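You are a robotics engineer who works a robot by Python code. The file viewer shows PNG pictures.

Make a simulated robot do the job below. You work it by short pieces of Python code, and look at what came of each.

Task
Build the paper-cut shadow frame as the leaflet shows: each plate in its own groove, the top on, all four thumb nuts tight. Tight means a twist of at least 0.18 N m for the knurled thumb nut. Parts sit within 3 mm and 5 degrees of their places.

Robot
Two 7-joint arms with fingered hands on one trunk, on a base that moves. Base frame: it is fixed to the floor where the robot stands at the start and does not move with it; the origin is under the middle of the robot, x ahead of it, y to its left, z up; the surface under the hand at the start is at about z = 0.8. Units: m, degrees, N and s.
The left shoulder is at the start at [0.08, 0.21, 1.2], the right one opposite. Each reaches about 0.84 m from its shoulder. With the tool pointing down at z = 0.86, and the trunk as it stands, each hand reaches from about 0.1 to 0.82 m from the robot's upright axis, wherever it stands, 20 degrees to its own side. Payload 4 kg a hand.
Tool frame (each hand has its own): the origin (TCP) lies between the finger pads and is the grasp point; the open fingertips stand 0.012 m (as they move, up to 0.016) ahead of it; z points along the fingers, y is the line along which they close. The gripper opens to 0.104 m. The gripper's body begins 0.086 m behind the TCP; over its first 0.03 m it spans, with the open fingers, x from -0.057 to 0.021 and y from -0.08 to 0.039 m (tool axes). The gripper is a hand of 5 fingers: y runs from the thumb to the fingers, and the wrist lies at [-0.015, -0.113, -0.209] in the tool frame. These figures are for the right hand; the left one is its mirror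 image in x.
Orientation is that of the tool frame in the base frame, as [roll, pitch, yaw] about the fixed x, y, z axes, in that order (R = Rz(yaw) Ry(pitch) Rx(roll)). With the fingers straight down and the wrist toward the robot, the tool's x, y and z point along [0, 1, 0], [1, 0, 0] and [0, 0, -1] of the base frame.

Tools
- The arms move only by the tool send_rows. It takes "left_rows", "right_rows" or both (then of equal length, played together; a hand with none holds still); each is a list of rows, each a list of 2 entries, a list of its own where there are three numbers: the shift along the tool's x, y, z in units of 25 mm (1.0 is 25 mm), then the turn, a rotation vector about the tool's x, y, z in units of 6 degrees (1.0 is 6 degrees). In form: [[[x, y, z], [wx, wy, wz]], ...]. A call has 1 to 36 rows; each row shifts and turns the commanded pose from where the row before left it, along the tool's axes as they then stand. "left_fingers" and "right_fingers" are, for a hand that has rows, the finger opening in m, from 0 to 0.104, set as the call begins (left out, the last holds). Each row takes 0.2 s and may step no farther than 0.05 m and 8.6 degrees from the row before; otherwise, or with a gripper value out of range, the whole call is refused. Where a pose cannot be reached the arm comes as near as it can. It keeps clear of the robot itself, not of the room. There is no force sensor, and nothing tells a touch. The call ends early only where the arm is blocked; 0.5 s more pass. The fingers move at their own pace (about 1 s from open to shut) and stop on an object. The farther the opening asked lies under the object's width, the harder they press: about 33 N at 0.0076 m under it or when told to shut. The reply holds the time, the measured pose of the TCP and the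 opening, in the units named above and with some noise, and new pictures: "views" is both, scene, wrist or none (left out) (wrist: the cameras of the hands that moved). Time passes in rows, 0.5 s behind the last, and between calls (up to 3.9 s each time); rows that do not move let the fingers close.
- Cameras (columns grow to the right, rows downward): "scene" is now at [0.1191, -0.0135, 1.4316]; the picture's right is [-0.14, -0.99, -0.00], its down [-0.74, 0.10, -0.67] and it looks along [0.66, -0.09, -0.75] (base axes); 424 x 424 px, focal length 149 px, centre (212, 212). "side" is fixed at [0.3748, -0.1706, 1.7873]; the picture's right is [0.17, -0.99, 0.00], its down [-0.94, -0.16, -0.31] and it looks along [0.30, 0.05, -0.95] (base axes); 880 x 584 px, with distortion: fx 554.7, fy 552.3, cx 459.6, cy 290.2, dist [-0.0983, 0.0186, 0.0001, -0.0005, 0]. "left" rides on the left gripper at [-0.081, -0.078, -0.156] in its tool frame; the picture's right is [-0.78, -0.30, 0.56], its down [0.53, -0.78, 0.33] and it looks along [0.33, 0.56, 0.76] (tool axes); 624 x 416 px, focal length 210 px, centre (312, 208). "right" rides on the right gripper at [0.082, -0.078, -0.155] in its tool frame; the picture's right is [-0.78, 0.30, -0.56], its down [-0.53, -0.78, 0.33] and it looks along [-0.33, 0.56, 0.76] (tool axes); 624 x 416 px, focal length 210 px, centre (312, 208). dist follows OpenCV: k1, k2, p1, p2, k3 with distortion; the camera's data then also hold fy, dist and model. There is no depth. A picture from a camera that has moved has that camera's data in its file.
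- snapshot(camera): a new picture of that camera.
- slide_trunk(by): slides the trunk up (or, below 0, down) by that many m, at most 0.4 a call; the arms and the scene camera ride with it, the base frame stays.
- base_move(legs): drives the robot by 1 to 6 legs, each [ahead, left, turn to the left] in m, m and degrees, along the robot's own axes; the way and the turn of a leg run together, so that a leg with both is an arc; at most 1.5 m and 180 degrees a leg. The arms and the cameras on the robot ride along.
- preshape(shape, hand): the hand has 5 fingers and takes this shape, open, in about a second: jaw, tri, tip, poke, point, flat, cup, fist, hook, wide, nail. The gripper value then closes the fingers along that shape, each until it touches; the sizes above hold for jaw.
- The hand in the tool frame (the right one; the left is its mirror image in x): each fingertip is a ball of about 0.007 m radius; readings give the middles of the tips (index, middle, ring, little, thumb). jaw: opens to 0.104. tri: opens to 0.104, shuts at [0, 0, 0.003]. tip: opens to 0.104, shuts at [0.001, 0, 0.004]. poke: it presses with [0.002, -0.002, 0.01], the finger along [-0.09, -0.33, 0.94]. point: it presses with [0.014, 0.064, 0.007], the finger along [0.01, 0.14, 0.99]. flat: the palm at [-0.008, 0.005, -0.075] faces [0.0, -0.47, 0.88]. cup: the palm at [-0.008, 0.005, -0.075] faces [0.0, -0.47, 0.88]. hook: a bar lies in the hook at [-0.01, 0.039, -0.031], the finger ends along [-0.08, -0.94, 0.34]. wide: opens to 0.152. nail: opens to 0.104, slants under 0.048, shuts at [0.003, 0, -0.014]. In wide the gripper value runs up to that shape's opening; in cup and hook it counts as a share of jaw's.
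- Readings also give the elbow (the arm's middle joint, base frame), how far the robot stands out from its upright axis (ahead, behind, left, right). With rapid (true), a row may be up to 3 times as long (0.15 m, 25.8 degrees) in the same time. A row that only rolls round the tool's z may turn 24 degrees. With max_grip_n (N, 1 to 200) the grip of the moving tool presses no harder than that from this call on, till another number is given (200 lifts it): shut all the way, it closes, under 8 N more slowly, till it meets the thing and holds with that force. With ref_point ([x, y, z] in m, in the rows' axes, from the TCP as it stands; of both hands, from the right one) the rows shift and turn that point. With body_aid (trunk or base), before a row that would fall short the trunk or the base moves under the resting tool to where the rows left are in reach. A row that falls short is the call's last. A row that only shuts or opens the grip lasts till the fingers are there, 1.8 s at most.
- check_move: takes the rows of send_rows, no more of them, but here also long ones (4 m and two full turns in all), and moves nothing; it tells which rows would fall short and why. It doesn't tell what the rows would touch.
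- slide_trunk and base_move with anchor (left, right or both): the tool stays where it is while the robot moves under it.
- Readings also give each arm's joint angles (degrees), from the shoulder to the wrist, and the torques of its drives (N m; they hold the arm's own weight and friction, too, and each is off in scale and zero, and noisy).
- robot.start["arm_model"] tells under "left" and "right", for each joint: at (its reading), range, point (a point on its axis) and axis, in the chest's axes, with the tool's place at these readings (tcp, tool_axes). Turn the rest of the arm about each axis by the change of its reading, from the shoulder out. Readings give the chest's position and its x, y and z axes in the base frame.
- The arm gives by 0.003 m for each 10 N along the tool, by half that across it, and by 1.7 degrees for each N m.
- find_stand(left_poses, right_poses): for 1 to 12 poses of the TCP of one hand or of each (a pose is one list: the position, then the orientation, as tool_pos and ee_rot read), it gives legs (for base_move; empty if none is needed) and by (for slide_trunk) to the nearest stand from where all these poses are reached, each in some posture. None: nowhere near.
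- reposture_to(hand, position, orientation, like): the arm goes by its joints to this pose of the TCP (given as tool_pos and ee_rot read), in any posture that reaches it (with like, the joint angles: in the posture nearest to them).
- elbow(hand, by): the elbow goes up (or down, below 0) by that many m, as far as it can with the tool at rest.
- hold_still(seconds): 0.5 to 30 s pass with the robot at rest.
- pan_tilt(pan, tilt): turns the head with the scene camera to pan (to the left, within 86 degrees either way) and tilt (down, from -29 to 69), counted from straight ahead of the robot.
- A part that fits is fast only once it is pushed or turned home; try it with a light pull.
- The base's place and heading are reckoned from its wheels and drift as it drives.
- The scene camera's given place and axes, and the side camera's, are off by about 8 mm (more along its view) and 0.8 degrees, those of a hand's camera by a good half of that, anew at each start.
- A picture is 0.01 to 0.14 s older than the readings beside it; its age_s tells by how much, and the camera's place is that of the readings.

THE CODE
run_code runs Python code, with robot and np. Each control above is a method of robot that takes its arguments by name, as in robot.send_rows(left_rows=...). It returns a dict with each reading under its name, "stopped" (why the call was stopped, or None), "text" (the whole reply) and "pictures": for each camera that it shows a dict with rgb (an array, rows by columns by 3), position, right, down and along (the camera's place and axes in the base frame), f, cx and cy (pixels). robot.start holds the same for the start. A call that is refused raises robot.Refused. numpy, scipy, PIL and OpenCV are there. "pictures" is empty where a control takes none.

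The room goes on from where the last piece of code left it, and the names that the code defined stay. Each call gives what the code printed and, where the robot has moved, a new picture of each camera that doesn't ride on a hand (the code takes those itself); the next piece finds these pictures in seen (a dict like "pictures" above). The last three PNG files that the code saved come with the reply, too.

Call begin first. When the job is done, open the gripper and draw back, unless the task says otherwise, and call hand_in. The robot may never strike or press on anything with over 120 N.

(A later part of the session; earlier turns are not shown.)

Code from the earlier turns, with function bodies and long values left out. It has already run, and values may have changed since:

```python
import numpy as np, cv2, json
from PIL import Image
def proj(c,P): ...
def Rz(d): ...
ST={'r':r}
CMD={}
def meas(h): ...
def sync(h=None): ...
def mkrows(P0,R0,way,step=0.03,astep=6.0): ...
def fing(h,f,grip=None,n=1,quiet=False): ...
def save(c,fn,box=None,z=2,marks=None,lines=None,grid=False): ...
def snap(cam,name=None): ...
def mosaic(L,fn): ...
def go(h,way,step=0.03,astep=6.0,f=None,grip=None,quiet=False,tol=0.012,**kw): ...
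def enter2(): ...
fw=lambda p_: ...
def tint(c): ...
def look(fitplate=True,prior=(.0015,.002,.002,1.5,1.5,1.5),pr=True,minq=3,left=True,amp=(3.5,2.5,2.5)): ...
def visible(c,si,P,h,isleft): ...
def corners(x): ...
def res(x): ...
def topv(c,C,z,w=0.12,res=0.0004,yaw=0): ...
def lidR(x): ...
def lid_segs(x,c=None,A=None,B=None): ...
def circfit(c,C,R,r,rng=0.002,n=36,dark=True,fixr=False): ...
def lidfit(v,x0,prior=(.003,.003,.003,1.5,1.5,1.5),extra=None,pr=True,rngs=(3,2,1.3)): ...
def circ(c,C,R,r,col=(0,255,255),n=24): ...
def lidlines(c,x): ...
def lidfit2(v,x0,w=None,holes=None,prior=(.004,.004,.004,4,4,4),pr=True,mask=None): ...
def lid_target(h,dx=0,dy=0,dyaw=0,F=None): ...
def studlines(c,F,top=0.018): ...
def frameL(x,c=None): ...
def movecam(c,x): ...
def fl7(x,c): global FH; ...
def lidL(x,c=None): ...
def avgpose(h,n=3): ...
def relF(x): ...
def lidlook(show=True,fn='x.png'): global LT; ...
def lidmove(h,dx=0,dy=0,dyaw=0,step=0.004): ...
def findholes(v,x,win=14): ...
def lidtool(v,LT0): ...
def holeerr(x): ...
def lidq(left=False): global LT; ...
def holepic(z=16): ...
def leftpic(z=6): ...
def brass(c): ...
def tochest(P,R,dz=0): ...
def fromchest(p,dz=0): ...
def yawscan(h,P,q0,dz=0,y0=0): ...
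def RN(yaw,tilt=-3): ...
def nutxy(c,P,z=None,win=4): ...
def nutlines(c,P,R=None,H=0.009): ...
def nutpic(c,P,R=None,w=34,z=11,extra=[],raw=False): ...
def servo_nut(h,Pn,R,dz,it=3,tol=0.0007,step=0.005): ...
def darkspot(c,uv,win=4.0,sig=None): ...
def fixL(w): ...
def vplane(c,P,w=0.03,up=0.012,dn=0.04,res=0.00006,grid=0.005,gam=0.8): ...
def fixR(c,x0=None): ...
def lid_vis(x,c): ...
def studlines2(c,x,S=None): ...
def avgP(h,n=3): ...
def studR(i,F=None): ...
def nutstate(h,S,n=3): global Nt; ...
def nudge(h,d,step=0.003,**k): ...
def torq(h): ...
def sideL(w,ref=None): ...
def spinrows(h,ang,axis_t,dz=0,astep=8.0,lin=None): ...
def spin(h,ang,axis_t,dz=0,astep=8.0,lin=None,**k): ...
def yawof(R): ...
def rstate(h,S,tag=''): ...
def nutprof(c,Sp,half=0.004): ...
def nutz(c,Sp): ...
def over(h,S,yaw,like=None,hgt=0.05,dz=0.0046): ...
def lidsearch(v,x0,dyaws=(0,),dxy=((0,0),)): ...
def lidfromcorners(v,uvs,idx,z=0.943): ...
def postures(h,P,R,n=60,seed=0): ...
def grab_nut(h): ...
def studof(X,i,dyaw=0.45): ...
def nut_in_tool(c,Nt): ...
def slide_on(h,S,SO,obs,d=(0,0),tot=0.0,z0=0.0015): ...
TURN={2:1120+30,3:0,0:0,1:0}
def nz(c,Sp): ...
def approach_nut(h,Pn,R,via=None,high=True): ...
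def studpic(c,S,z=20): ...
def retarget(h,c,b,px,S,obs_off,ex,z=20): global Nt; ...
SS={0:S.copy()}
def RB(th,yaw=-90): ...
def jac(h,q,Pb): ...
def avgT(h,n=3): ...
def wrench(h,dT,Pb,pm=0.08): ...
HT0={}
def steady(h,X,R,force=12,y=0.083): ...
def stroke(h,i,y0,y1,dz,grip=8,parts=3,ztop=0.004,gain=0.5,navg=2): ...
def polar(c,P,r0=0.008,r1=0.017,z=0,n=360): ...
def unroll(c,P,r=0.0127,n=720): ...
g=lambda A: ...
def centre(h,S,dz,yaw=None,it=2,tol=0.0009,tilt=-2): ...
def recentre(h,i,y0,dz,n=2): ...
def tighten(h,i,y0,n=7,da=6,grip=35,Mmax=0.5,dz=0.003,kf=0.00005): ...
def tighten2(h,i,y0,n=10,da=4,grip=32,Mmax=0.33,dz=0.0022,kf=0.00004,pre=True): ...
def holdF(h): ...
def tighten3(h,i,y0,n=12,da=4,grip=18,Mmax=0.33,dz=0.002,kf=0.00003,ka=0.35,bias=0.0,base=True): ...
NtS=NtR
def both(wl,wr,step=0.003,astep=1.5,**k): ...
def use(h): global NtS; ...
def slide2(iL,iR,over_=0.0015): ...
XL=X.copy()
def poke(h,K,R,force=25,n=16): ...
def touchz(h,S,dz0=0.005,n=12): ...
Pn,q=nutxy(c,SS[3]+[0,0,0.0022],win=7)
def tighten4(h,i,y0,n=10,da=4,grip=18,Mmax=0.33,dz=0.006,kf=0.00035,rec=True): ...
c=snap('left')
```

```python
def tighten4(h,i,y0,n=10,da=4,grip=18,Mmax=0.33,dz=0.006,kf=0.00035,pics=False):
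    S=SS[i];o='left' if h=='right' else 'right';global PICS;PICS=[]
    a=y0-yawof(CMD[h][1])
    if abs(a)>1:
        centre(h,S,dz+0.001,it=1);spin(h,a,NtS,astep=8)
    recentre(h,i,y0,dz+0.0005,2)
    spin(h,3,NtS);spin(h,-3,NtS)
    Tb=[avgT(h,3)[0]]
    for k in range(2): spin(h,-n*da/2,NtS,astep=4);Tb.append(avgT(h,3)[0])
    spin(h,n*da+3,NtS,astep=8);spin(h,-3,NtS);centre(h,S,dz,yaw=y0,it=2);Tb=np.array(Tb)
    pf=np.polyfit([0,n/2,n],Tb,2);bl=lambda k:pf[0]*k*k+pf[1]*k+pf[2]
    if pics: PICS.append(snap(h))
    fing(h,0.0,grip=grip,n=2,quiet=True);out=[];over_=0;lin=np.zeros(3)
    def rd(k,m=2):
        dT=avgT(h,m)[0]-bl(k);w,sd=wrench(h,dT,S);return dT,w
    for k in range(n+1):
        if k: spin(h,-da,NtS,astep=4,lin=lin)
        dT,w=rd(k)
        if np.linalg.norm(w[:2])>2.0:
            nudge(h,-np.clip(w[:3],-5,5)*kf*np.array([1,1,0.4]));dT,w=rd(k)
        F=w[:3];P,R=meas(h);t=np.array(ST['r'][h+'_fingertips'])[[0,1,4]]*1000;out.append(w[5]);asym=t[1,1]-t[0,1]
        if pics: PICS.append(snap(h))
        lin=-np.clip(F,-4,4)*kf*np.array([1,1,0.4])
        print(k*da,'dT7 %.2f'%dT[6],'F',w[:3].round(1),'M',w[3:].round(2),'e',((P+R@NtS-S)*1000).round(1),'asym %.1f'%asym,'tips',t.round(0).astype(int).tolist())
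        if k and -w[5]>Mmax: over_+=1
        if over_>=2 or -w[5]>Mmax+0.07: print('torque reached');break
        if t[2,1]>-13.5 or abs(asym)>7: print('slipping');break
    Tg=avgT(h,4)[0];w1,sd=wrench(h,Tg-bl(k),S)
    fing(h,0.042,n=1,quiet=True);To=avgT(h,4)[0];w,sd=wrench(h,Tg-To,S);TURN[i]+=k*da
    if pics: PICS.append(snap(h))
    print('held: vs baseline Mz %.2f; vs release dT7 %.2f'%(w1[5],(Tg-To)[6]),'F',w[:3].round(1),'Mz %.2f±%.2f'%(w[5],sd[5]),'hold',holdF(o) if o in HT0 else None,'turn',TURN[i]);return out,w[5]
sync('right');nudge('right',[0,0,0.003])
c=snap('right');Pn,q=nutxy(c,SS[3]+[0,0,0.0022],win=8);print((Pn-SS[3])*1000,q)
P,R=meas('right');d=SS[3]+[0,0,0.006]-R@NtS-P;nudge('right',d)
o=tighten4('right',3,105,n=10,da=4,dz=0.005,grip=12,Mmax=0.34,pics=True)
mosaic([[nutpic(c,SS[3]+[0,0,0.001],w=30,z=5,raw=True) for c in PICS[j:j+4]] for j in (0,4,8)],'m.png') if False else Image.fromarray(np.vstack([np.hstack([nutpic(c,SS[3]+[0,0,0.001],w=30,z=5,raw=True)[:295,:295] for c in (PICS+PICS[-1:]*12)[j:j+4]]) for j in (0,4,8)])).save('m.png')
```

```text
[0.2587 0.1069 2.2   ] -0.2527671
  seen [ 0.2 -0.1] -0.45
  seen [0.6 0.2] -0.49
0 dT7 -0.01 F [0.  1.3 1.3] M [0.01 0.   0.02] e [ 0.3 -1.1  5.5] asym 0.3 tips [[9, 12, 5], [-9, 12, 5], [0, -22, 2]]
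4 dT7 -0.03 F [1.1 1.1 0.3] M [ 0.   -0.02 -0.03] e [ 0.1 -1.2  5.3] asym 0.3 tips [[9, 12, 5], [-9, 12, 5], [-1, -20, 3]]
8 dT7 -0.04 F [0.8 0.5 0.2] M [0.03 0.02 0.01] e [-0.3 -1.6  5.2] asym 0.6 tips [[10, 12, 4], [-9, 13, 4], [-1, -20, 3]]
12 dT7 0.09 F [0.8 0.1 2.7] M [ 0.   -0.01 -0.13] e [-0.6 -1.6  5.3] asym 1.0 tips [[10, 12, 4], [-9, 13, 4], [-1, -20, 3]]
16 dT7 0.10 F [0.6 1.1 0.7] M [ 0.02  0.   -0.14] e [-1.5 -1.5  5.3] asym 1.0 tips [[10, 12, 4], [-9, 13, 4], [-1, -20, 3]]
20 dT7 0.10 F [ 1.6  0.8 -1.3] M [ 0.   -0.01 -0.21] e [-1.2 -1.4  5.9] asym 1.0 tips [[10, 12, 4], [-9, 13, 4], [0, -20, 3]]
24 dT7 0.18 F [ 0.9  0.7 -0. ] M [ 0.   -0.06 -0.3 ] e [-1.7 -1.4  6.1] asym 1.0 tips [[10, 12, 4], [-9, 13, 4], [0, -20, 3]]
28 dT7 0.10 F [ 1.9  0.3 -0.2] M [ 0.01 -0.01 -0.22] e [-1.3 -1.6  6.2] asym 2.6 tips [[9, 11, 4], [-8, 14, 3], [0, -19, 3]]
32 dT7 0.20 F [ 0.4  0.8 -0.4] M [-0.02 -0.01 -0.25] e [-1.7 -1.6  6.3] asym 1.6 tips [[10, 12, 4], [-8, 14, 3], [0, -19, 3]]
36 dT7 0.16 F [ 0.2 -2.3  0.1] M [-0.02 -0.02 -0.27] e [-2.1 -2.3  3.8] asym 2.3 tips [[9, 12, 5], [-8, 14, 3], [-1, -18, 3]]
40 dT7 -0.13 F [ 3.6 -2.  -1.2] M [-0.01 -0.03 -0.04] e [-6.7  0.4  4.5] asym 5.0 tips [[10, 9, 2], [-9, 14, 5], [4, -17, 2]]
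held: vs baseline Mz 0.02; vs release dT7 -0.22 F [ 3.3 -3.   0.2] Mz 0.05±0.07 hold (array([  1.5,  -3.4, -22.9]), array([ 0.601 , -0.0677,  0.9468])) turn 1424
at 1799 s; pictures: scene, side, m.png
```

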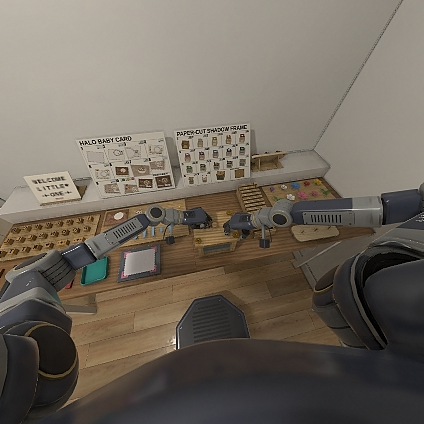

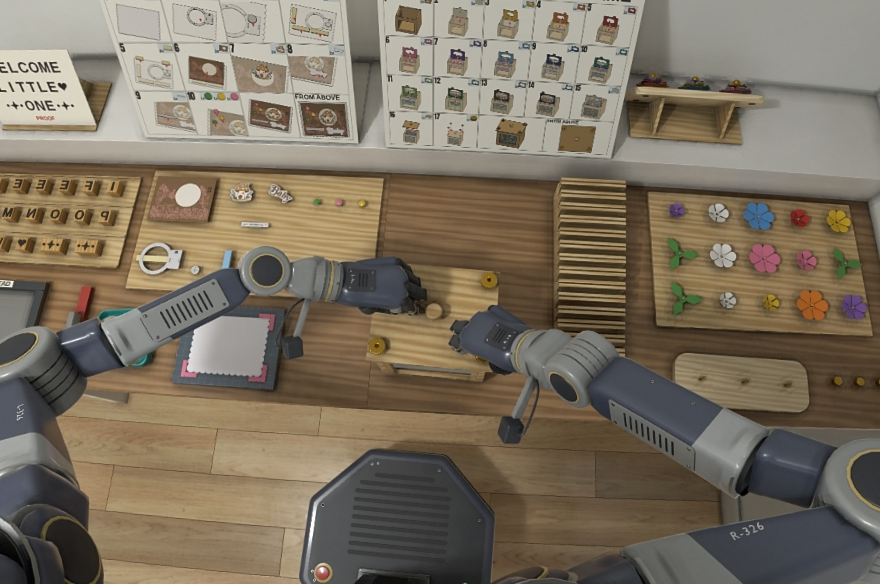

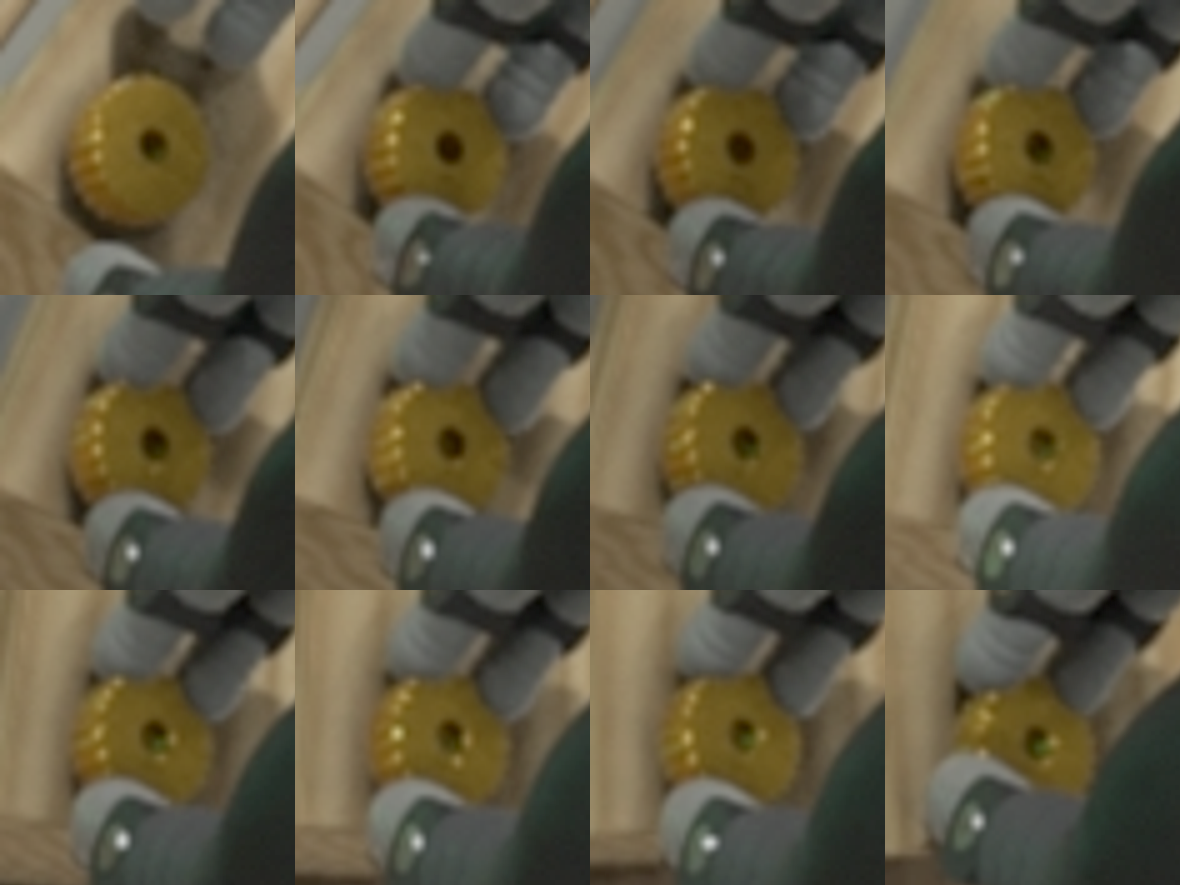

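```python
from scipy.ndimage import map_coordinates, gaussian_filter1d
def unwrap(c,S,r=0.0125,zs=(-0.005,-0.004,-0.003,-0.002,-0.001,0,0.001,0.002,0.003),th=None):
    Pn,q=nutxy(c,S+[0,0,0.0022],win=5);C=np.r_[Pn[:2],S[2]]
    g=c['rgb'].astype(float)[...,:2].mean(2);out=[]
    for z in zs:
        P=C+np.c_[r*np.cos(np.radians(th)),r*np.sin(np.radians(th)),np.full(len(th),z)]
        uv=proj(c,P);out.append(map_coordinates(g,[uv[:,1]-0.5,uv[:,0]-0.5],order=3))
    return np.array(out),C
th=np.arange(130,290,0.5);rows=[];
for c in PICS:
    U,C=unwrap(c,SS[3],th=th);cam=np.array(c['position'])-C
    hp=U-gaussian_filter1d(U,20,axis=1)
    rows.append(np.vstack([np.clip(128+hp[::-1]*6,0,255),np.zeros((1,len(th)))]))
    a0=np.degrees(np.arctan2(cam[1],cam[0]))%360;wn=np.exp(-0.5*((th-a0)/22)**2)
    print('cam az %.0f'%a0,[ (n,round(float(abs((hp[2:8].mean(0)*wn*np.exp(-1j*n*np.radians(th))).sum())/wn.sum()),1),round(float(-np.degrees(np.angle((hp[2:8].mean(0)*wn*np.exp(-1j*n*np.radians(th))).sum()))/n),1)) for n in (20,22,24,26,28)])
Image.fromarray(cv2.resize(np.vstack(rows).astype(np.uint8),None,fx=3,fy=7,interpolation=cv2.INTER_NEAREST)).save('u.png')
```

```text
cam az 240 [(20, 3.3, -2.9), (22, 3.7, 2.2), (24, 3.1, 6.4), (26, 2.1, -3.8), (28, 1.1, 0.5)]
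cam az 240 [(20, 3.7, -1.9), (22, 3.7, 3.2), (24, 2.9, -7.4), (26, 1.8, -2.8), (28, 1.2, 1.1)]
cam az 236 [(20, 3.0, -0.6), (22, 3.2, 4.1), (24, 2.5, -6.8), (26, 1.3, -2.5), (28, 0.7, 0.8)]
cam az 232 [(20, 2.7, -1.4), (22, 3.7, 2.8), (24, 3.7, 6.9), (26, 2.6, -3.3), (28, 1.5, 0.8)]
cam az 228 [(20, 2.4, -0.3), (22, 2.3, 3.0), (24, 2.3, 6.3), (26, 1.7, -4.3), (28, 1.0, -0.4)]
cam az 224 [(20, 3.2, 0.4), (22, 3.0, 4.4), (24, 2.1, 7.3), (26, 1.4, -4.7), (28, 1.0, -2.2)]
cam az 220 [(20, 1.7, 1.1), (22, 2.1, 3.5), (24, 2.4, 5.9), (26, 2.2, -5.5), (28, 1.4, -2.2)]
cam az 216 [(20, 3.0, -1.4), (22, 2.8, 1.6), (24, 2.6, 4.0), (26, 2.3, 6.0), (28, 1.8, -4.8)]
cam az 212 [(20, 2.1, -2.7), (22, 1.8, 0.0), (24, 1.6, 1.7), (26, 1.5, 3.3), (28, 1.2, 5.2)]
cam az 208 [(20, 2.7, -4.8), (22, 2.3, -1.4), (24, 1.6, 0.8), (26, 1.1, 1.8), (28, 0.9, 2.8)]
cam az 205 [(20, 2.5, -4.2), (22, 2.5, -0.9), (24, 2.1, 1.5), (26, 1.3, 2.9), (28, 0.8, 3.5)]
cam az 198 [(20, 2.0, -8.8), (22, 1.8, -5.4), (24, 1.4, -2.6), (26, 1.2, -0.1), (28, 1.0, 1.9)]
cam az 198 [(20, 2.1, -2.4), (22, 2.4, 0.1), (24, 2.4, 1.8), (26, 2.2, 3.1), (28, 1.8, 4.1)]
at 1799 s; pictures: u.png
```

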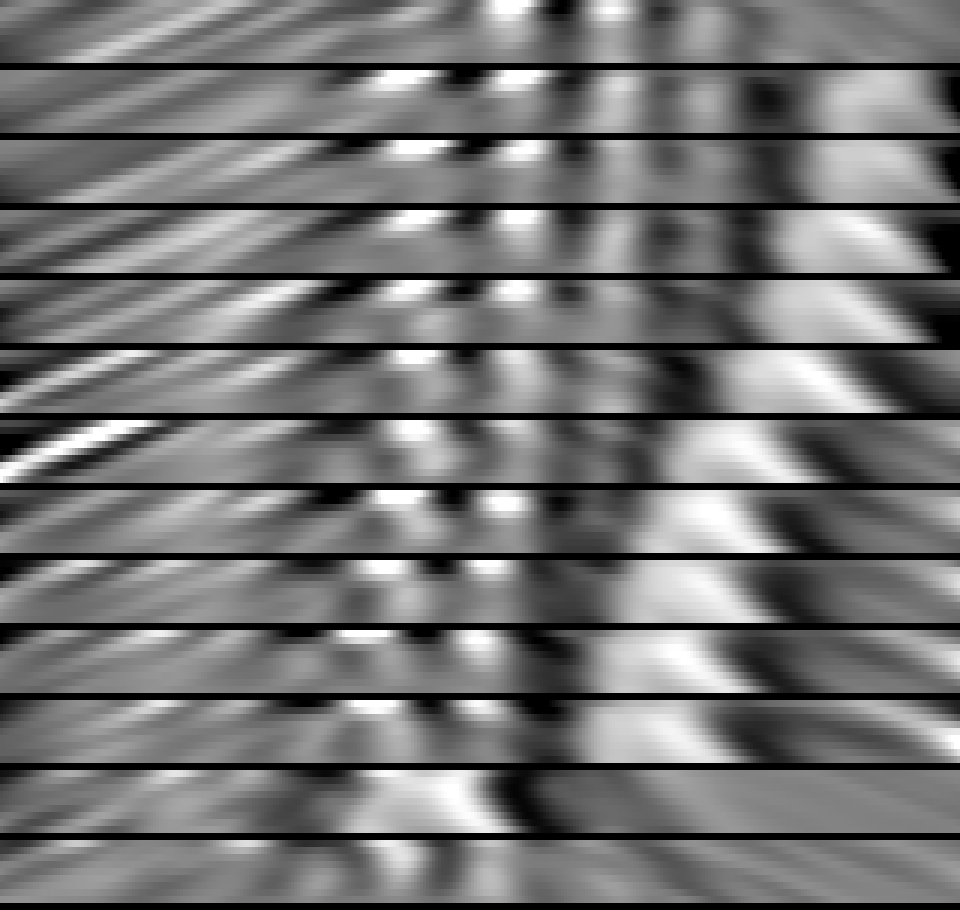

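```python
def knurl(c,S,a0=None,wid=22,n=23):
    Pn,q=nutxy(c,S+[0,0,0.0022],win=6);cam=np.array(c['position'])-Pn
    if a0 is None: a0=np.degrees(np.arctan2(cam[1],cam[0]))
    th=np.arange(a0-60,a0+60,0.5);U,C=unwrap(c,np.r_[Pn[:2],S[2]],th=th);hp=U-gaussian_filter1d(U,20,axis=1)
    wn=np.exp(-0.5*((th-a0)/wid)**2);z=(hp[2:8].mean(0)*wn*np.exp(-1j*n*np.radians(th))).sum()/wn.sum()
    return z,a0,hp,Pn
def kshift(A,B,S,n=23):
    za,a0,ha,Pa=knurl(A,S);zb,_,hb,Pb=knurl(B,S,a0)
    im=np.vstack([np.clip(128+ha[::-1]*6,0,255),np.zeros((1,ha.shape[1])),np.clip(128+hb[::-1]*6,0,255),np.full((2,ha.shape[1]),255)])
    return -np.degrees(np.angle(zb/za))/n,abs(za),abs(zb),im
KIM=[]
def twist(h,i,y0,ang=28,grip=14,dz=0.005,astep=7,first=True):
    S=SS[i];o='left' if h=='right' else 'right'
    if first:
        a=y0-yawof(CMD[h][1]);centre(h,S,dz+0.001,it=1)
        if abs(a)>1: spin(h,a,NtS,astep=8)
        recentre(h,i,y0,dz+0.0003,2)
    centre(h,S,dz,yaw=y0,it=2);A=snap(h);C0=CMD[h]
    fing(h,0.0,grip=grip,n=2,quiet=True);t0=np.array(ST['r'][h+'_fingertips'])[[0,1,4]]*1000
    spin(h,-ang,NtS,astep=astep);T1=torq(h).copy();t=np.array(ST['r'][h+'_fingertips'])[[0,1,4]]*1000;P,R=meas(h)
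    T2=avgT(h,2)[0];fing(h,0.042,n=1,quiet=True);To=avgT(h,4)[0]
    w1,_=wrench(h,T1-To,S);w2,_=wrench(h,T2-To,S);TURN[i]+=ang
    spin(h,ang,NtS,astep=8);B=snap(h);d,aa,ab,im=kshift(A,B,S);KIM.append(im)
    print('Mz first %.2f then %.2f'%(w1[5],w2[5]),'dT7 %.2f %.2f'%((T1-To)[6],(T2-To)[6]),'F',w2[:3].round(1),'e',((P+R@NtS-S)*1000).round(1),'tips',t0[:,:2].round(0).astype(int).tolist(),'->',t[:,:2].round(0).astype(int).tolist(),'| knurl moved %.1f deg (amp %.1f %.1f)'%(d,aa,ab),'hold',holdF(o)[0] if o in HT0 else None)
def showk(n=8): Image.fromarray(cv2.resize(np.vstack(KIM[-n:]).astype(np.uint8),None,fx=3,fy=6,interpolation=cv2.INTER_NEAREST)).save('u.png')
nudge('right',[0,0,0.002]);P,R=meas('right');nudge('right',SS[3]+[0,0,0.006]-R@NtS-P)
twist('right',3,105,28,14,0.005)
twist('right',3,105,28,14,0.005,first=False)
twist('right',3,105,28,17,0.005,first=False)
showk()
```

```text
seen [-0.4 -0.9] -0.49
  seen [0.7 1.1] -0.42
Mz first -0.11 then -0.15 dT7 -0.05 -0.03 F [ 3.7 -0.8  0.6] e [-1.8  0.8  5.9] tips [[8, 11], [-9, 11], [0, -22]] -> [[9, 10], [-10, 12], [-5, -20]] | knurl moved -1.5 deg (amp 3.5 3.3) hold [  1.6  -3.  -23.3]
Mz first -0.15 then -0.16 dT7 -0.01 0.01 F [4.1 0.1 2.4] e [-1.3  0.5  4.2] tips [[8, 12], [-9, 11], [0, -23]] -> [[9, 10], [-10, 10], [-4, -22]] | knurl moved -0.0 deg (amp 3.3 2.6) hold [  1.5  -2.8 -24. ]
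Mz first -0.10 then -0.12 dT7 -0.05 -0.06 F [ 4.7 -0.6  0.3] e [-1.3  0.8  4.9] tips [[9, 11], [-7, 12], [0, -22]] -> [[10, 7], [-10, 11], [-4, -21]] | knurl moved 0.5 deg (amp 2.6 3.5) hold [  1.7  -3.  -23.1]
at 1833 s; pictures: scene, side, u.png
```

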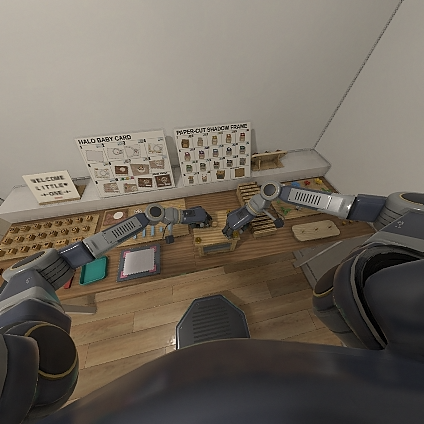

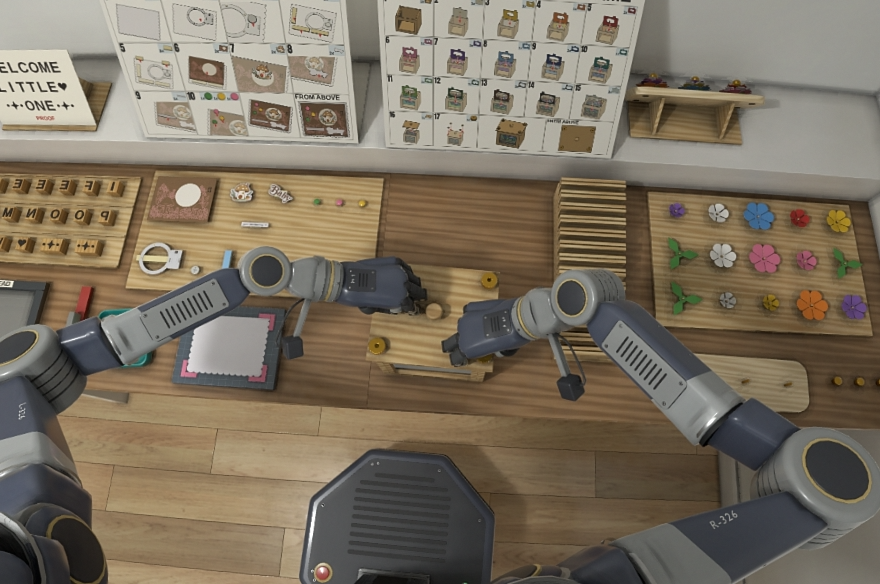

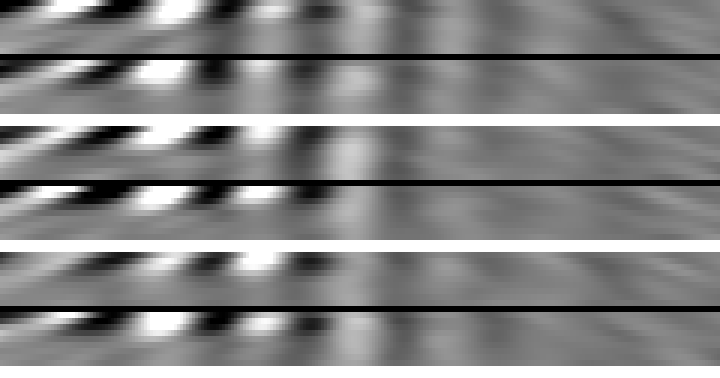

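```python
def tighten5(h,i,y0,n=9,da=4,grip=16,Mmax=0.34,dz=0.005,kf=0.0003,Fl=5.5,ramp=4):
    S=SS[i];o='left' if h=='right' else 'right'
    a=y0-yawof(CMD[h][1]);centre(h,S,dz+0.001,it=1)
    if abs(a)>1: spin(h,a,NtS,astep=8)
    recentre(h,i,y0,dz+0.0005,2)
    spin(h,3,NtS);spin(h,-3,NtS)
    Tb=[avgT(h,3)[0]]
    for k in range(2): spin(h,-n*da/2,NtS,astep=4);Tb.append(avgT(h,3)[0])
    spin(h,n*da+3,NtS,astep=8);spin(h,-3,NtS);centre(h,S,dz,yaw=y0,it=2);Tb=np.array(Tb)
    pf=np.polyfit([0,n/2,n],Tb,2);bl=lambda k:pf[0]*k*k+pf[1]*k+pf[2]
    A=snap(h);C0=CMD[h]
    fing(h,0.0,grip=grip,n=2,quiet=True);out=[];over_=0;lin=np.zeros(3)
    def rd(k,m=2):
        dT=avgT(h,m)[0]-bl(k);w,sd=wrench(h,dT,S);return dT,w
    Ft=lambda k:CMD[h][1][:,0]*Fl*min(1,k/ramp)
    for k in range(n+1):
        if k: spin(h,-da,NtS,astep=4,lin=lin)
        dT,w=rd(k);E=w[:3]-Ft(k)
        if np.linalg.norm(E[:2])>2.5:
            nudge(h,-np.clip(E,-5,5)*kf*np.array([1,1,0.4]));dT,w=rd(k)
        F=w[:3];P,R=meas(h);t=np.array(ST['r'][h+'_fingertips'])[[0,1,4]]*1000;out.append(w[5]);asym=t[1,1]-t[0,1]
        lin=-np.clip(F-Ft(k+1),-4,4)*kf*np.array([1,1,0.4])
        print(k*da,'dT7 %.2f'%dT[6],'Ftool',(R.T@F).round(1),'M',w[3:].round(2),'e',((P+R@NtS-S)*1000).round(1),'asym %.1f'%asym,'tips',t.round(0).astype(int).tolist())
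        if k and -w[5]>Mmax: over_+=1
        if over_>=2 or -w[5]>Mmax+0.08: print('torque reached');break
        if t[2,1]>-13.5 or abs(asym)>6: print('slipping');break
    Tg=avgT(h,4)[0];w1,sd=wrench(h,Tg-bl(k),S)
    fing(h,0.042,n=1,quiet=True);To=avgT(h,4)[0];w,sd=wrench(h,Tg-To,S);TURN[i]+=k*da
    nudge(h,(C0[0]+C0[1]@NtS)-(CMD[h][0]+CMD[h][1]@NtS));spin(h,k*da+3,NtS,astep=8);spin(h,-3,NtS);B=snap(h);d,aa,ab,im=kshift(A,B,S);KIM.append(im)
    print('held: vs baseline Mz %.2f; vs release dT7 %.2f'%(w1[5],(Tg-To)[6]),'F',w[:3].round(1),'Mz %.2f±%.2f'%(w[5],sd[5]),'hold',holdF(o)[0] if o in HT0 else None,'| knurl moved %.1f (amp %.1f %.1f)'%(d,aa,ab));return out,w[5]
o=tighten5('right',3,105);showk(3)
```

```text
seen [-0.6  1.2] -0.51
  seen [ 1.3 -0.9] -0.45
0 dT7 0.02 Ftool [-0.2 -0.6 -0.7] M [-0.01  0.02 -0.02] e [ 0.9 -1.4  5.2] asym -1.7 tips [[9, 11, 4], [-9, 9, 4], [-1, -22, 3]]
4 dT7 0.06 Ftool [ 0.2  0.5 -0.4] M [-0.01 -0.01 -0.06] e [ 0.5 -1.5  5.1] asym -1.4 tips [[8, 12, 2], [-10, 10, 4], [-1, -22, 3]]
8 dT7 0.10 Ftool [ 1.8  0.2 -0.7] M [ 0.   -0.01 -0.04] e [ 0.2 -1.   5.9] asym 0.5 tips [[9, 10, 2], [-10, 10, 4], [-2, -22, 3]]
12 dT7 0.16 Ftool [ 2.6  0.2 -1.1] M [ 0.01 -0.01 -0.06] e [-0.1 -1.1  5.7] asym 0.5 tips [[9, 10, 2], [-10, 10, 4], [-2, -21, 2]]
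16 dT7 0.24 Ftool [4.1 0.2 1.2] M [-0.   -0.03 -0.12] e [-0.3 -1.2  5.5] asym 0.0 tips [[9, 10, 3], [-10, 10, 4], [0, -21, 2]]
20 dT7 0.27 Ftool [ 4.6 -1.3  1. ] M [ 0.   -0.01 -0.14] e [-0.3 -1.2  5.4] asym 0.9 tips [[9, 10, 3], [-9, 11, 4], [0, -21, 2]]
24 dT7 0.34 Ftool [ 6.4 -0.9  1.9] M [ 0.   -0.04 -0.17] e [-1.1 -1.7  5.3] asym 0.5 tips [[9, 10, 3], [-7, 11, 4], [-1, -20, 2]]
28 dT7 0.32 Ftool [ 4.1 -0.3  0.2] M [-0.01  0.   -0.19] e [-2.7  0.4  4.3] asym 0.1 tips [[9, 9, 3], [-13, 9, 3], [-1, -20, 2]]
32 dT7 0.40 Ftool [4.4 2.2 2.9] M [-0.03 -0.02 -0.28] e [-2.  -1.1  4.2] asym -0.3 tips [[8, 10, 4], [-10, 10, 4], [0, -21, 2]]
36 dT7 0.43 Ftool [6.1 0.2 0.8] M [-0.04 -0.02 -0.22] e [-0.3 -0.1  3.7] asym -0.8 tips [[9, 11, 5], [-8, 10, 4], [-1, -21, 2]]
held: vs baseline Mz -0.17; vs release dT7 0.42 F [-6.9  1.4  0.3] Mz -0.17±0.07 hold [  1.1  -3.2 -23.2] | knurl moved -0.2 (amp 3.6 3.6)
at 1868 s; pictures: scene, side, u.png
```

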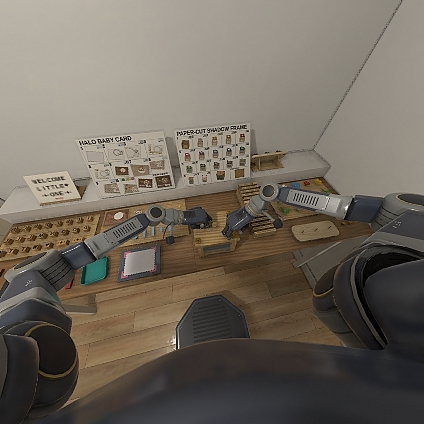

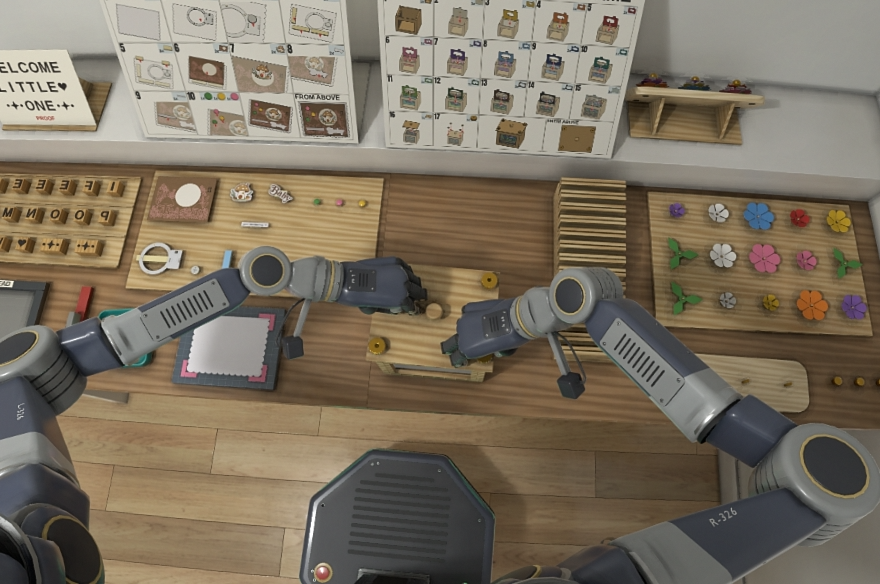

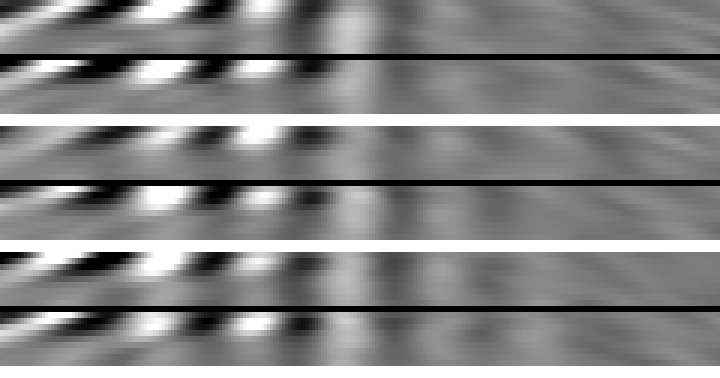

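```python
nudge('right',[0,0,0.008],0.004);nudge('right',[0,0,0.04],0.015)
Xn=XL.copy();d=Rz(4.9)@np.array([0.12,0,0]);SS[1]=SS[3]+d;print(SS[3],SS[1])
R=RN(100,-2)
go('right',[(SS[1]+[0,0,0.045]-R@NtS,R)],step=0.025)
c=snap('right');Pn,q=nutxy(c,SS[1]+[0,0,0.005],win=7);print((Pn-SS[1])*1000,q);SS[1][:2]+=0.7*(Pn-SS[1])[:2]
over('right',SS[1],100,dz=0.007)
rows,_,_=mkrows(*CMD['right'],spinrows('right',-100,NtS),0.03,8.5);print(robot.check_move(right_rows=rows)['text'][:200])
c=snap('right');Pn,q=nutxy(c,SS[1]+[0,0,0.005],win=7);print((Pn-SS[1])*1000,q);save(c,'r.png')
rstate('right',SS[1])
```

```text
[ 0.5497 -0.1826  0.9524] [ 0.6693 -0.1724  0.9524]
right t=1871.5 P=[ 0.673  -0.166   1.0013] e=[178.2, -0.1, -170.0] err(mm)=[4.3 3.4 3.8] [-0.2  0.1  0. ] w=0.0407 q=[43.1, 81.6, -100.9, 69.3, 125.5, -66.1, -81.0] chest z=1.3124
[-0.4471 -0.2605  5.    ] -0.41424322
every row is in reach
right fingertips at the last pose, as now bent (base frame): [[0.699, -0.165, 0.957], [0.699, -0.182, 0.957], [0.661, -0.198, 1.015], [0.66, -0.21, 1.022], [0.642, -0.174, 0.956]
[ 0.1639 -0.0985  5.    ] -0.44003248
 yaw 100.0/100.0 e [-0.6 -0.7  6.2] w 0.0407 tips [[9.3, 28.7], [-7.7, 28.7], [0.1, -28.8]] q [43, 77, -104, 67, 124, -64, -84] T [0.66 0.   0.09]
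at 1875 s; pictures: scene, side, r.png
```

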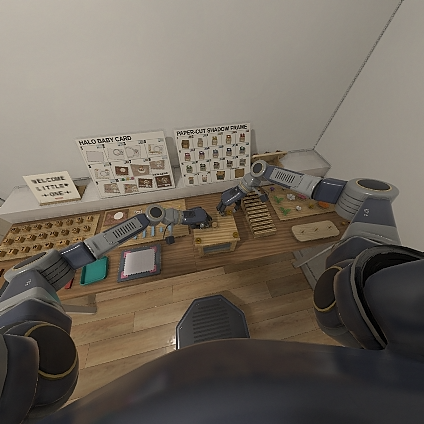

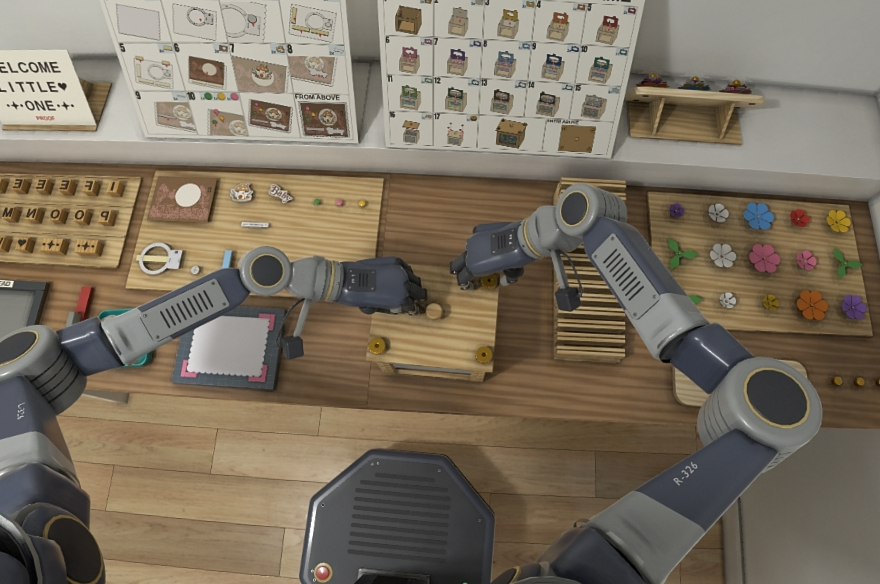

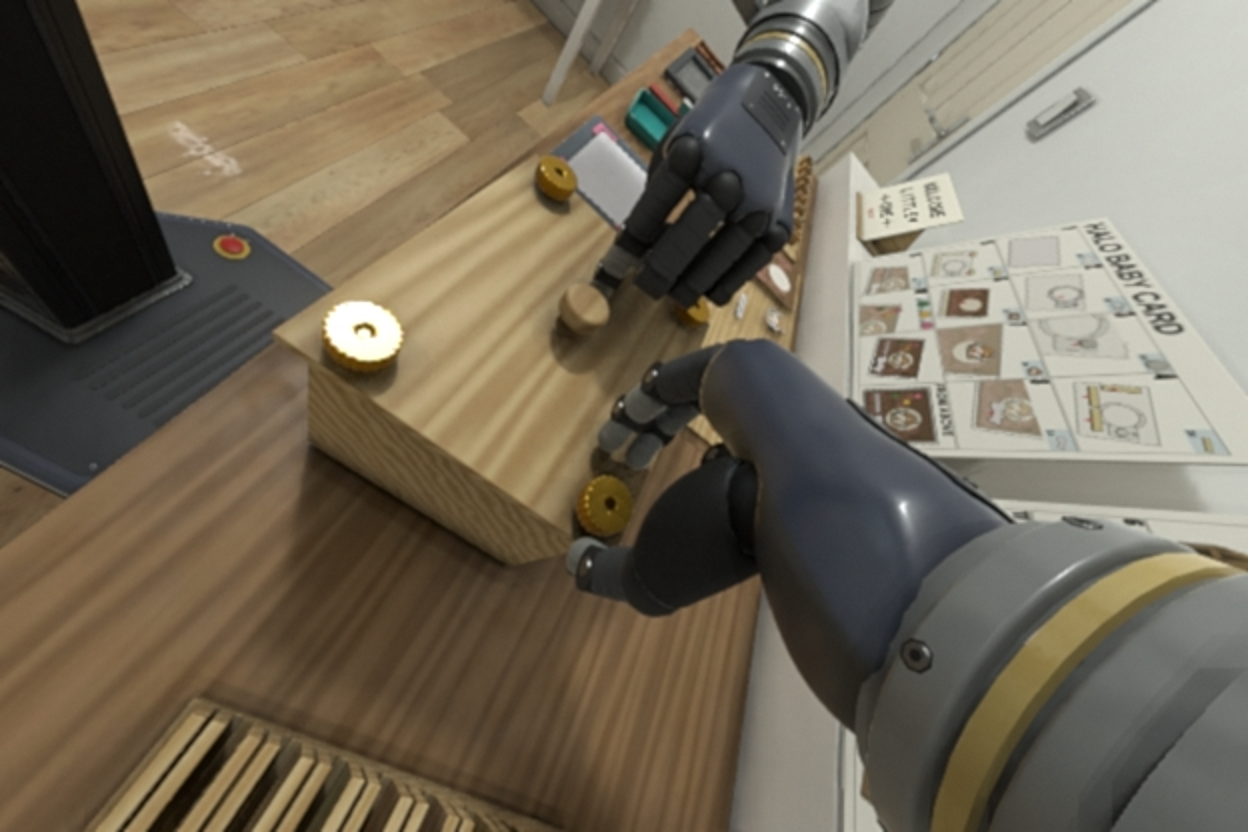

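```python
cfloor=c
for k in range(4):
    stroke('right',1,100,0,0.0062,ztop=0.0056-0.00023*k)
print(ST['r']['right_joint angles'])
c=snap('right');save(c,'r.png',(190,130,410,330),z=4)
save(cfloor,'f.png',(60,40,150,110),z=8)
```

```text
t 1885.7 turn 156 seen [ 1.4 -0.4] e [2.0, -0.8, -0.7] T7 [0.2  0.17 0.19] dT7 0.03 F [-2.   0.9 -1.3] Mz -0.07±0.07 tips [[9, 9], [-9, 11], [-1, -22]] q2 48.8 hold [  1.  -2. -23.]
t 1898.5 turn 256 seen [-0.4  0.1] e [1.2, -0.0, 0.6] T7 [0.19 0.13 0.05] dT7 -0.10 F [-3.8 -1.9 -3.3] Mz -0.11±0.07 tips [[8, 8], [-7, 10], [0, -23]] q2 53.8 hold [  1.  -2. -23.]
t 1912.8 turn 356 seen [-0.3  0.3] e [0.4, 1.1, 1.2] T7 [0.14 0.24 0.25] dT7 0.06 F [-4.1  1.6  2. ] Mz -0.05±0.07 tips [[8, 10], [-10, 12], [0, -21]] q2 57.7 hold [  1.  -3. -23.]
t 1926.9 turn 456 seen [0.3 0.4] e [0.5, -1.1, 1.0] T7 [0.14 0.17 0.26] dT7 0.10 F [-1.4  1.8  0.6] Mz -0.03±0.07 tips [[8, 10], [-8, 11], [0, -23]] q2 61.5 hold [  1.  -2. -23.]
[50.3, 61.5, -101.6, 103.3, 23.0, -69.5, 69.4]
at 1927 s; pictures: scene, side, r.png, f.png
```

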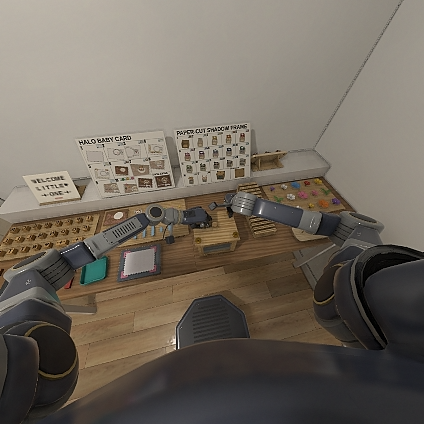

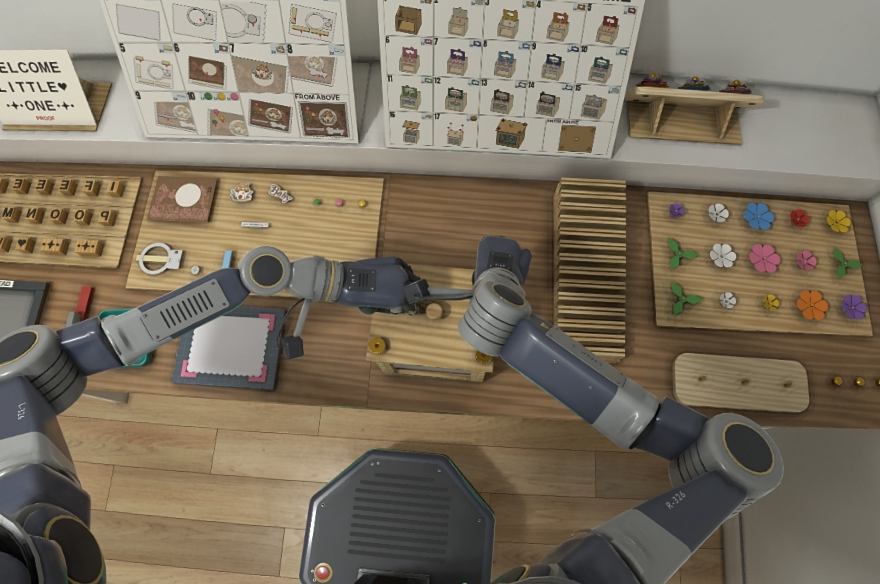

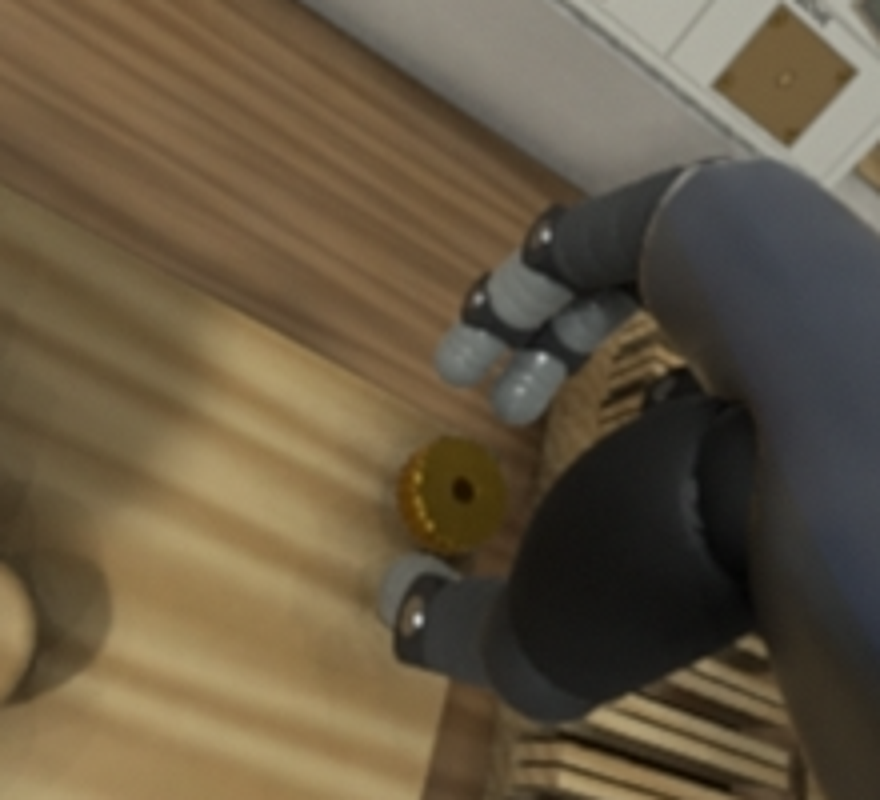

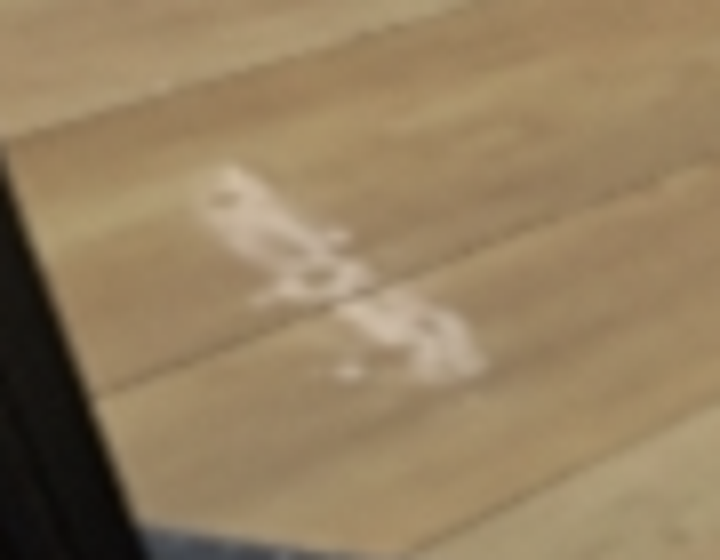

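```python
for k in range(6):
    stroke('right',1,100,8,0.0058,ztop=0.0046-0.00022*k)
print(ST['r']['right_joint angles'])
```

```text
t 1941.0 turn 548 seen [-0.1 -0.7] e [1.9, -3.3, -1.0] T7 [0.32 0.35 0.35] dT7 0.18 F [-3.2  3.7  0.9] Mz -0.05±0.07 tips [[9, 11], [-8, 9], [-1, -23]] q2 68.5 hold [  1.  -2. -23.]
t 1953.2 turn 640 seen [0.3 0.3] e [1.5, -1.8, -1.6] T7 [0.27 0.34 0.33] dT7 0.16 F [-3.5  4.1  0.6] Mz -0.04±0.07 tips [[8, 10], [-8, 10], [-2, -23]] q2 70.4 hold [  1.  -2. -23.]
t 1966.9 turn 732 seen [-0.  -0.4] e [1.2, -2.8, 0.7] T7 [0.25 0.27 0.38] dT7 0.22 F [-1.8  4.6 -0.5] Mz -0.07±0.06 tips [[9, 11], [-9, 9], [0, -22]] q2 71.9 hold [  1.  -3. -22.]
t 1980.6 turn 824 seen [-0.9  0.5] e [-0.6, -3.5, 0.1] T7 [0.16 0.35 0.36] dT7 0.24 F [-2.4  5.3 -0.4] Mz -0.09±0.07 tips [[9, 11], [-9, 10], [1, -21]] q2 70.9 hold [  1.  -3. -23.]
t 1994.1 turn 916 seen [0.2 0.1] e [1.3, -2.5, 0.8] T7 [0.33 0.3  0.27] dT7 0.11 F [-5.2  2.8  0.8] Mz -0.03±0.07 tips [[9, 11], [-8, 9], [1, -23]] q2 70.8 hold [  1.  -2. -23.]
t 2007.5 turn 1008 seen [-0.2 -0.3] e [0.7, -1.1, -0.9] T7 [0.21 0.25 0.35] dT7 0.19 F [-4.9  4.4  1. ] Mz -0.06±0.07 tips [[9, 11], [-9, 10], [0, -22]] q2 69.8 hold [  1.  -2. -23.]
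[51.0, 69.8, -108.2, 103.3, 28.5, -58.9, 68.9]
at 2007 s; pictures: scene, side
```

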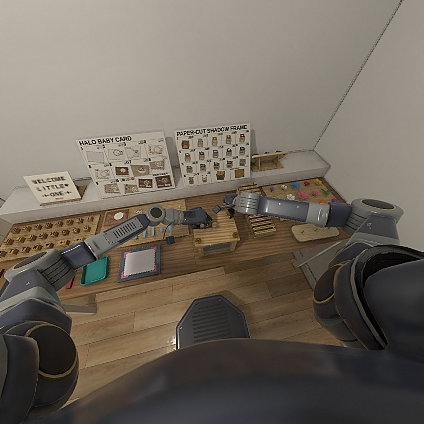

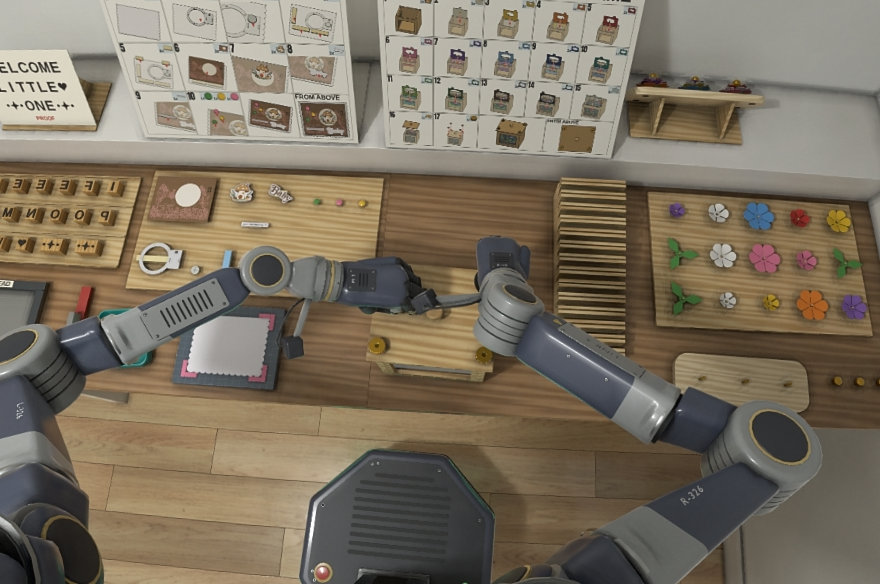

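```python
def unwrap_all(PICS,S,th,fn='u.png'):
    rows=[]
    for c in PICS:
        U,C=unwrap(c,S,th=th);hp=U-gaussian_filter1d(U,20,axis=1)
        rows.append(np.vstack([np.clip(128+hp[::-1]*6,0,255),np.zeros((1,len(th)))]))
    Image.fromarray(cv2.resize(np.vstack(rows).astype(np.uint8),None,fx=3,fy=6,interpolation=cv2.INTER_NEAREST)).save(fn)
o=tighten4('right',1,100,n=12,da=5,dz=0.0055,grip=13,Mmax=0.33,pics=True)
unwrap_all(PICS,SS[1],np.arange(130,290,0.5))
```

```text
seen [ 0.3 -0.3] -0.31
  seen [-1.  -0.5] -0.28
0 dT7 -0.03 F [-0.4 -0.3  0.1] M [0.02 0.01 0.05] e [ 0.2 -0.4  6.8] asym -1.5 tips [[8, 11, 4], [-9, 9, 4], [0, -23, 3]]
5 dT7 -0.05 F [ 0.1 -0.4 -0.3] M [0.01 0.01 0.05] e [1.1 1.  5.6] asym -1.6 tips [[9, 10, 4], [-8, 9, 4], [0, -23, 3]]
10 dT7 -0.03 F [-0.5 -1.8  0. ] M [0.01 0.   0.04] e [ 1.2 -0.4  6.1] asym -2.0 tips [[10, 11, 4], [-9, 9, 3], [0, -22, 3]]
15 dT7 -0.00 F [ 0.6  1.4 -0.2] M [-0.    0.01  0.01] e [2.4 1.1 5.5] asym -1.8 tips [[9, 11, 4], [-9, 9, 3], [0, -22, 3]]
20 dT7 0.04 F [-1.2 -0.5 -0.5] M [-0.02  0.01  0.  ] e [0.6 0.1 5. ] asym -1.6 tips [[9, 11, 4], [-8, 10, 4], [0, -21, 4]]
25 dT7 0.09 F [-1.6 -0.1 -0. ] M [-0.03 -0.01 -0.04] e [ 0.4 -0.1  5. ] asym -2.2 tips [[9, 11, 4], [-9, 9, 3], [0, -21, 4]]
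30 dT7 0.02 F [ 0.  -0.3  1.7] M [0.   0.02 0.  ] e [1.3 0.5 6.1] asym -2.2 tips [[9, 11, 4], [-9, 9, 3], [0, -21, 4]]
35 dT7 0.07 F [-0.9 -0.   0.7] M [-0.03  0.01 -0.04] e [1.1 0.4 5.9] asym -2.2 tips [[9, 11, 4], [-9, 9, 3], [0, -21, 4]]
40 dT7 0.04 F [-0.3 -0.2  0.6] M [-0.01  0.01 -0.04] e [1.  0.3 7.6] asym -2.0 tips [[8, 11, 4], [-9, 9, 3], [0, -22, 2]]
45 dT7 0.04 F [ 1.   0.6 -1.3] M [-0.03  0.02 -0.07] e [1.2 0.2 7.3] asym -2.5 tips [[9, 11, 4], [-9, 9, 3], [0, -22, 2]]
50 dT7 0.04 F [0.6 0.5 0.1] M [ 0.    0.02 -0.05] e [ 2.7 -1.9  6.4] asym -1.4 tips [[9, 11, 4], [-9, 10, 4], [0, -22, 2]]
55 dT7 0.08 F [0.1 0.3 0.7] M [ 0.    0.01 -0.08] e [ 1.5 -2.5  7.1] asym 0.2 tips [[9, 10, 3], [-8, 10, 4], [1, -21, 3]]
60 dT7 0.04 F [1.  0.7 1.2] M [ 0.    0.01 -0.01] e [ 2.6 -2.   6.4] asym -2.4 tips [[9, 11, 4], [-9, 8, 4], [0, -22, 3]]
held: vs baseline Mz -0.03; vs release dT7 0.04 F [0.9 0.1 2.2] Mz -0.03±0.07 hold (array([  0.4,  -2.1, -23.1]), array([ 0.6015, -0.0686,  0.9474])) turn 1068
at 2052 s; pictures: scene, side, u.png
```

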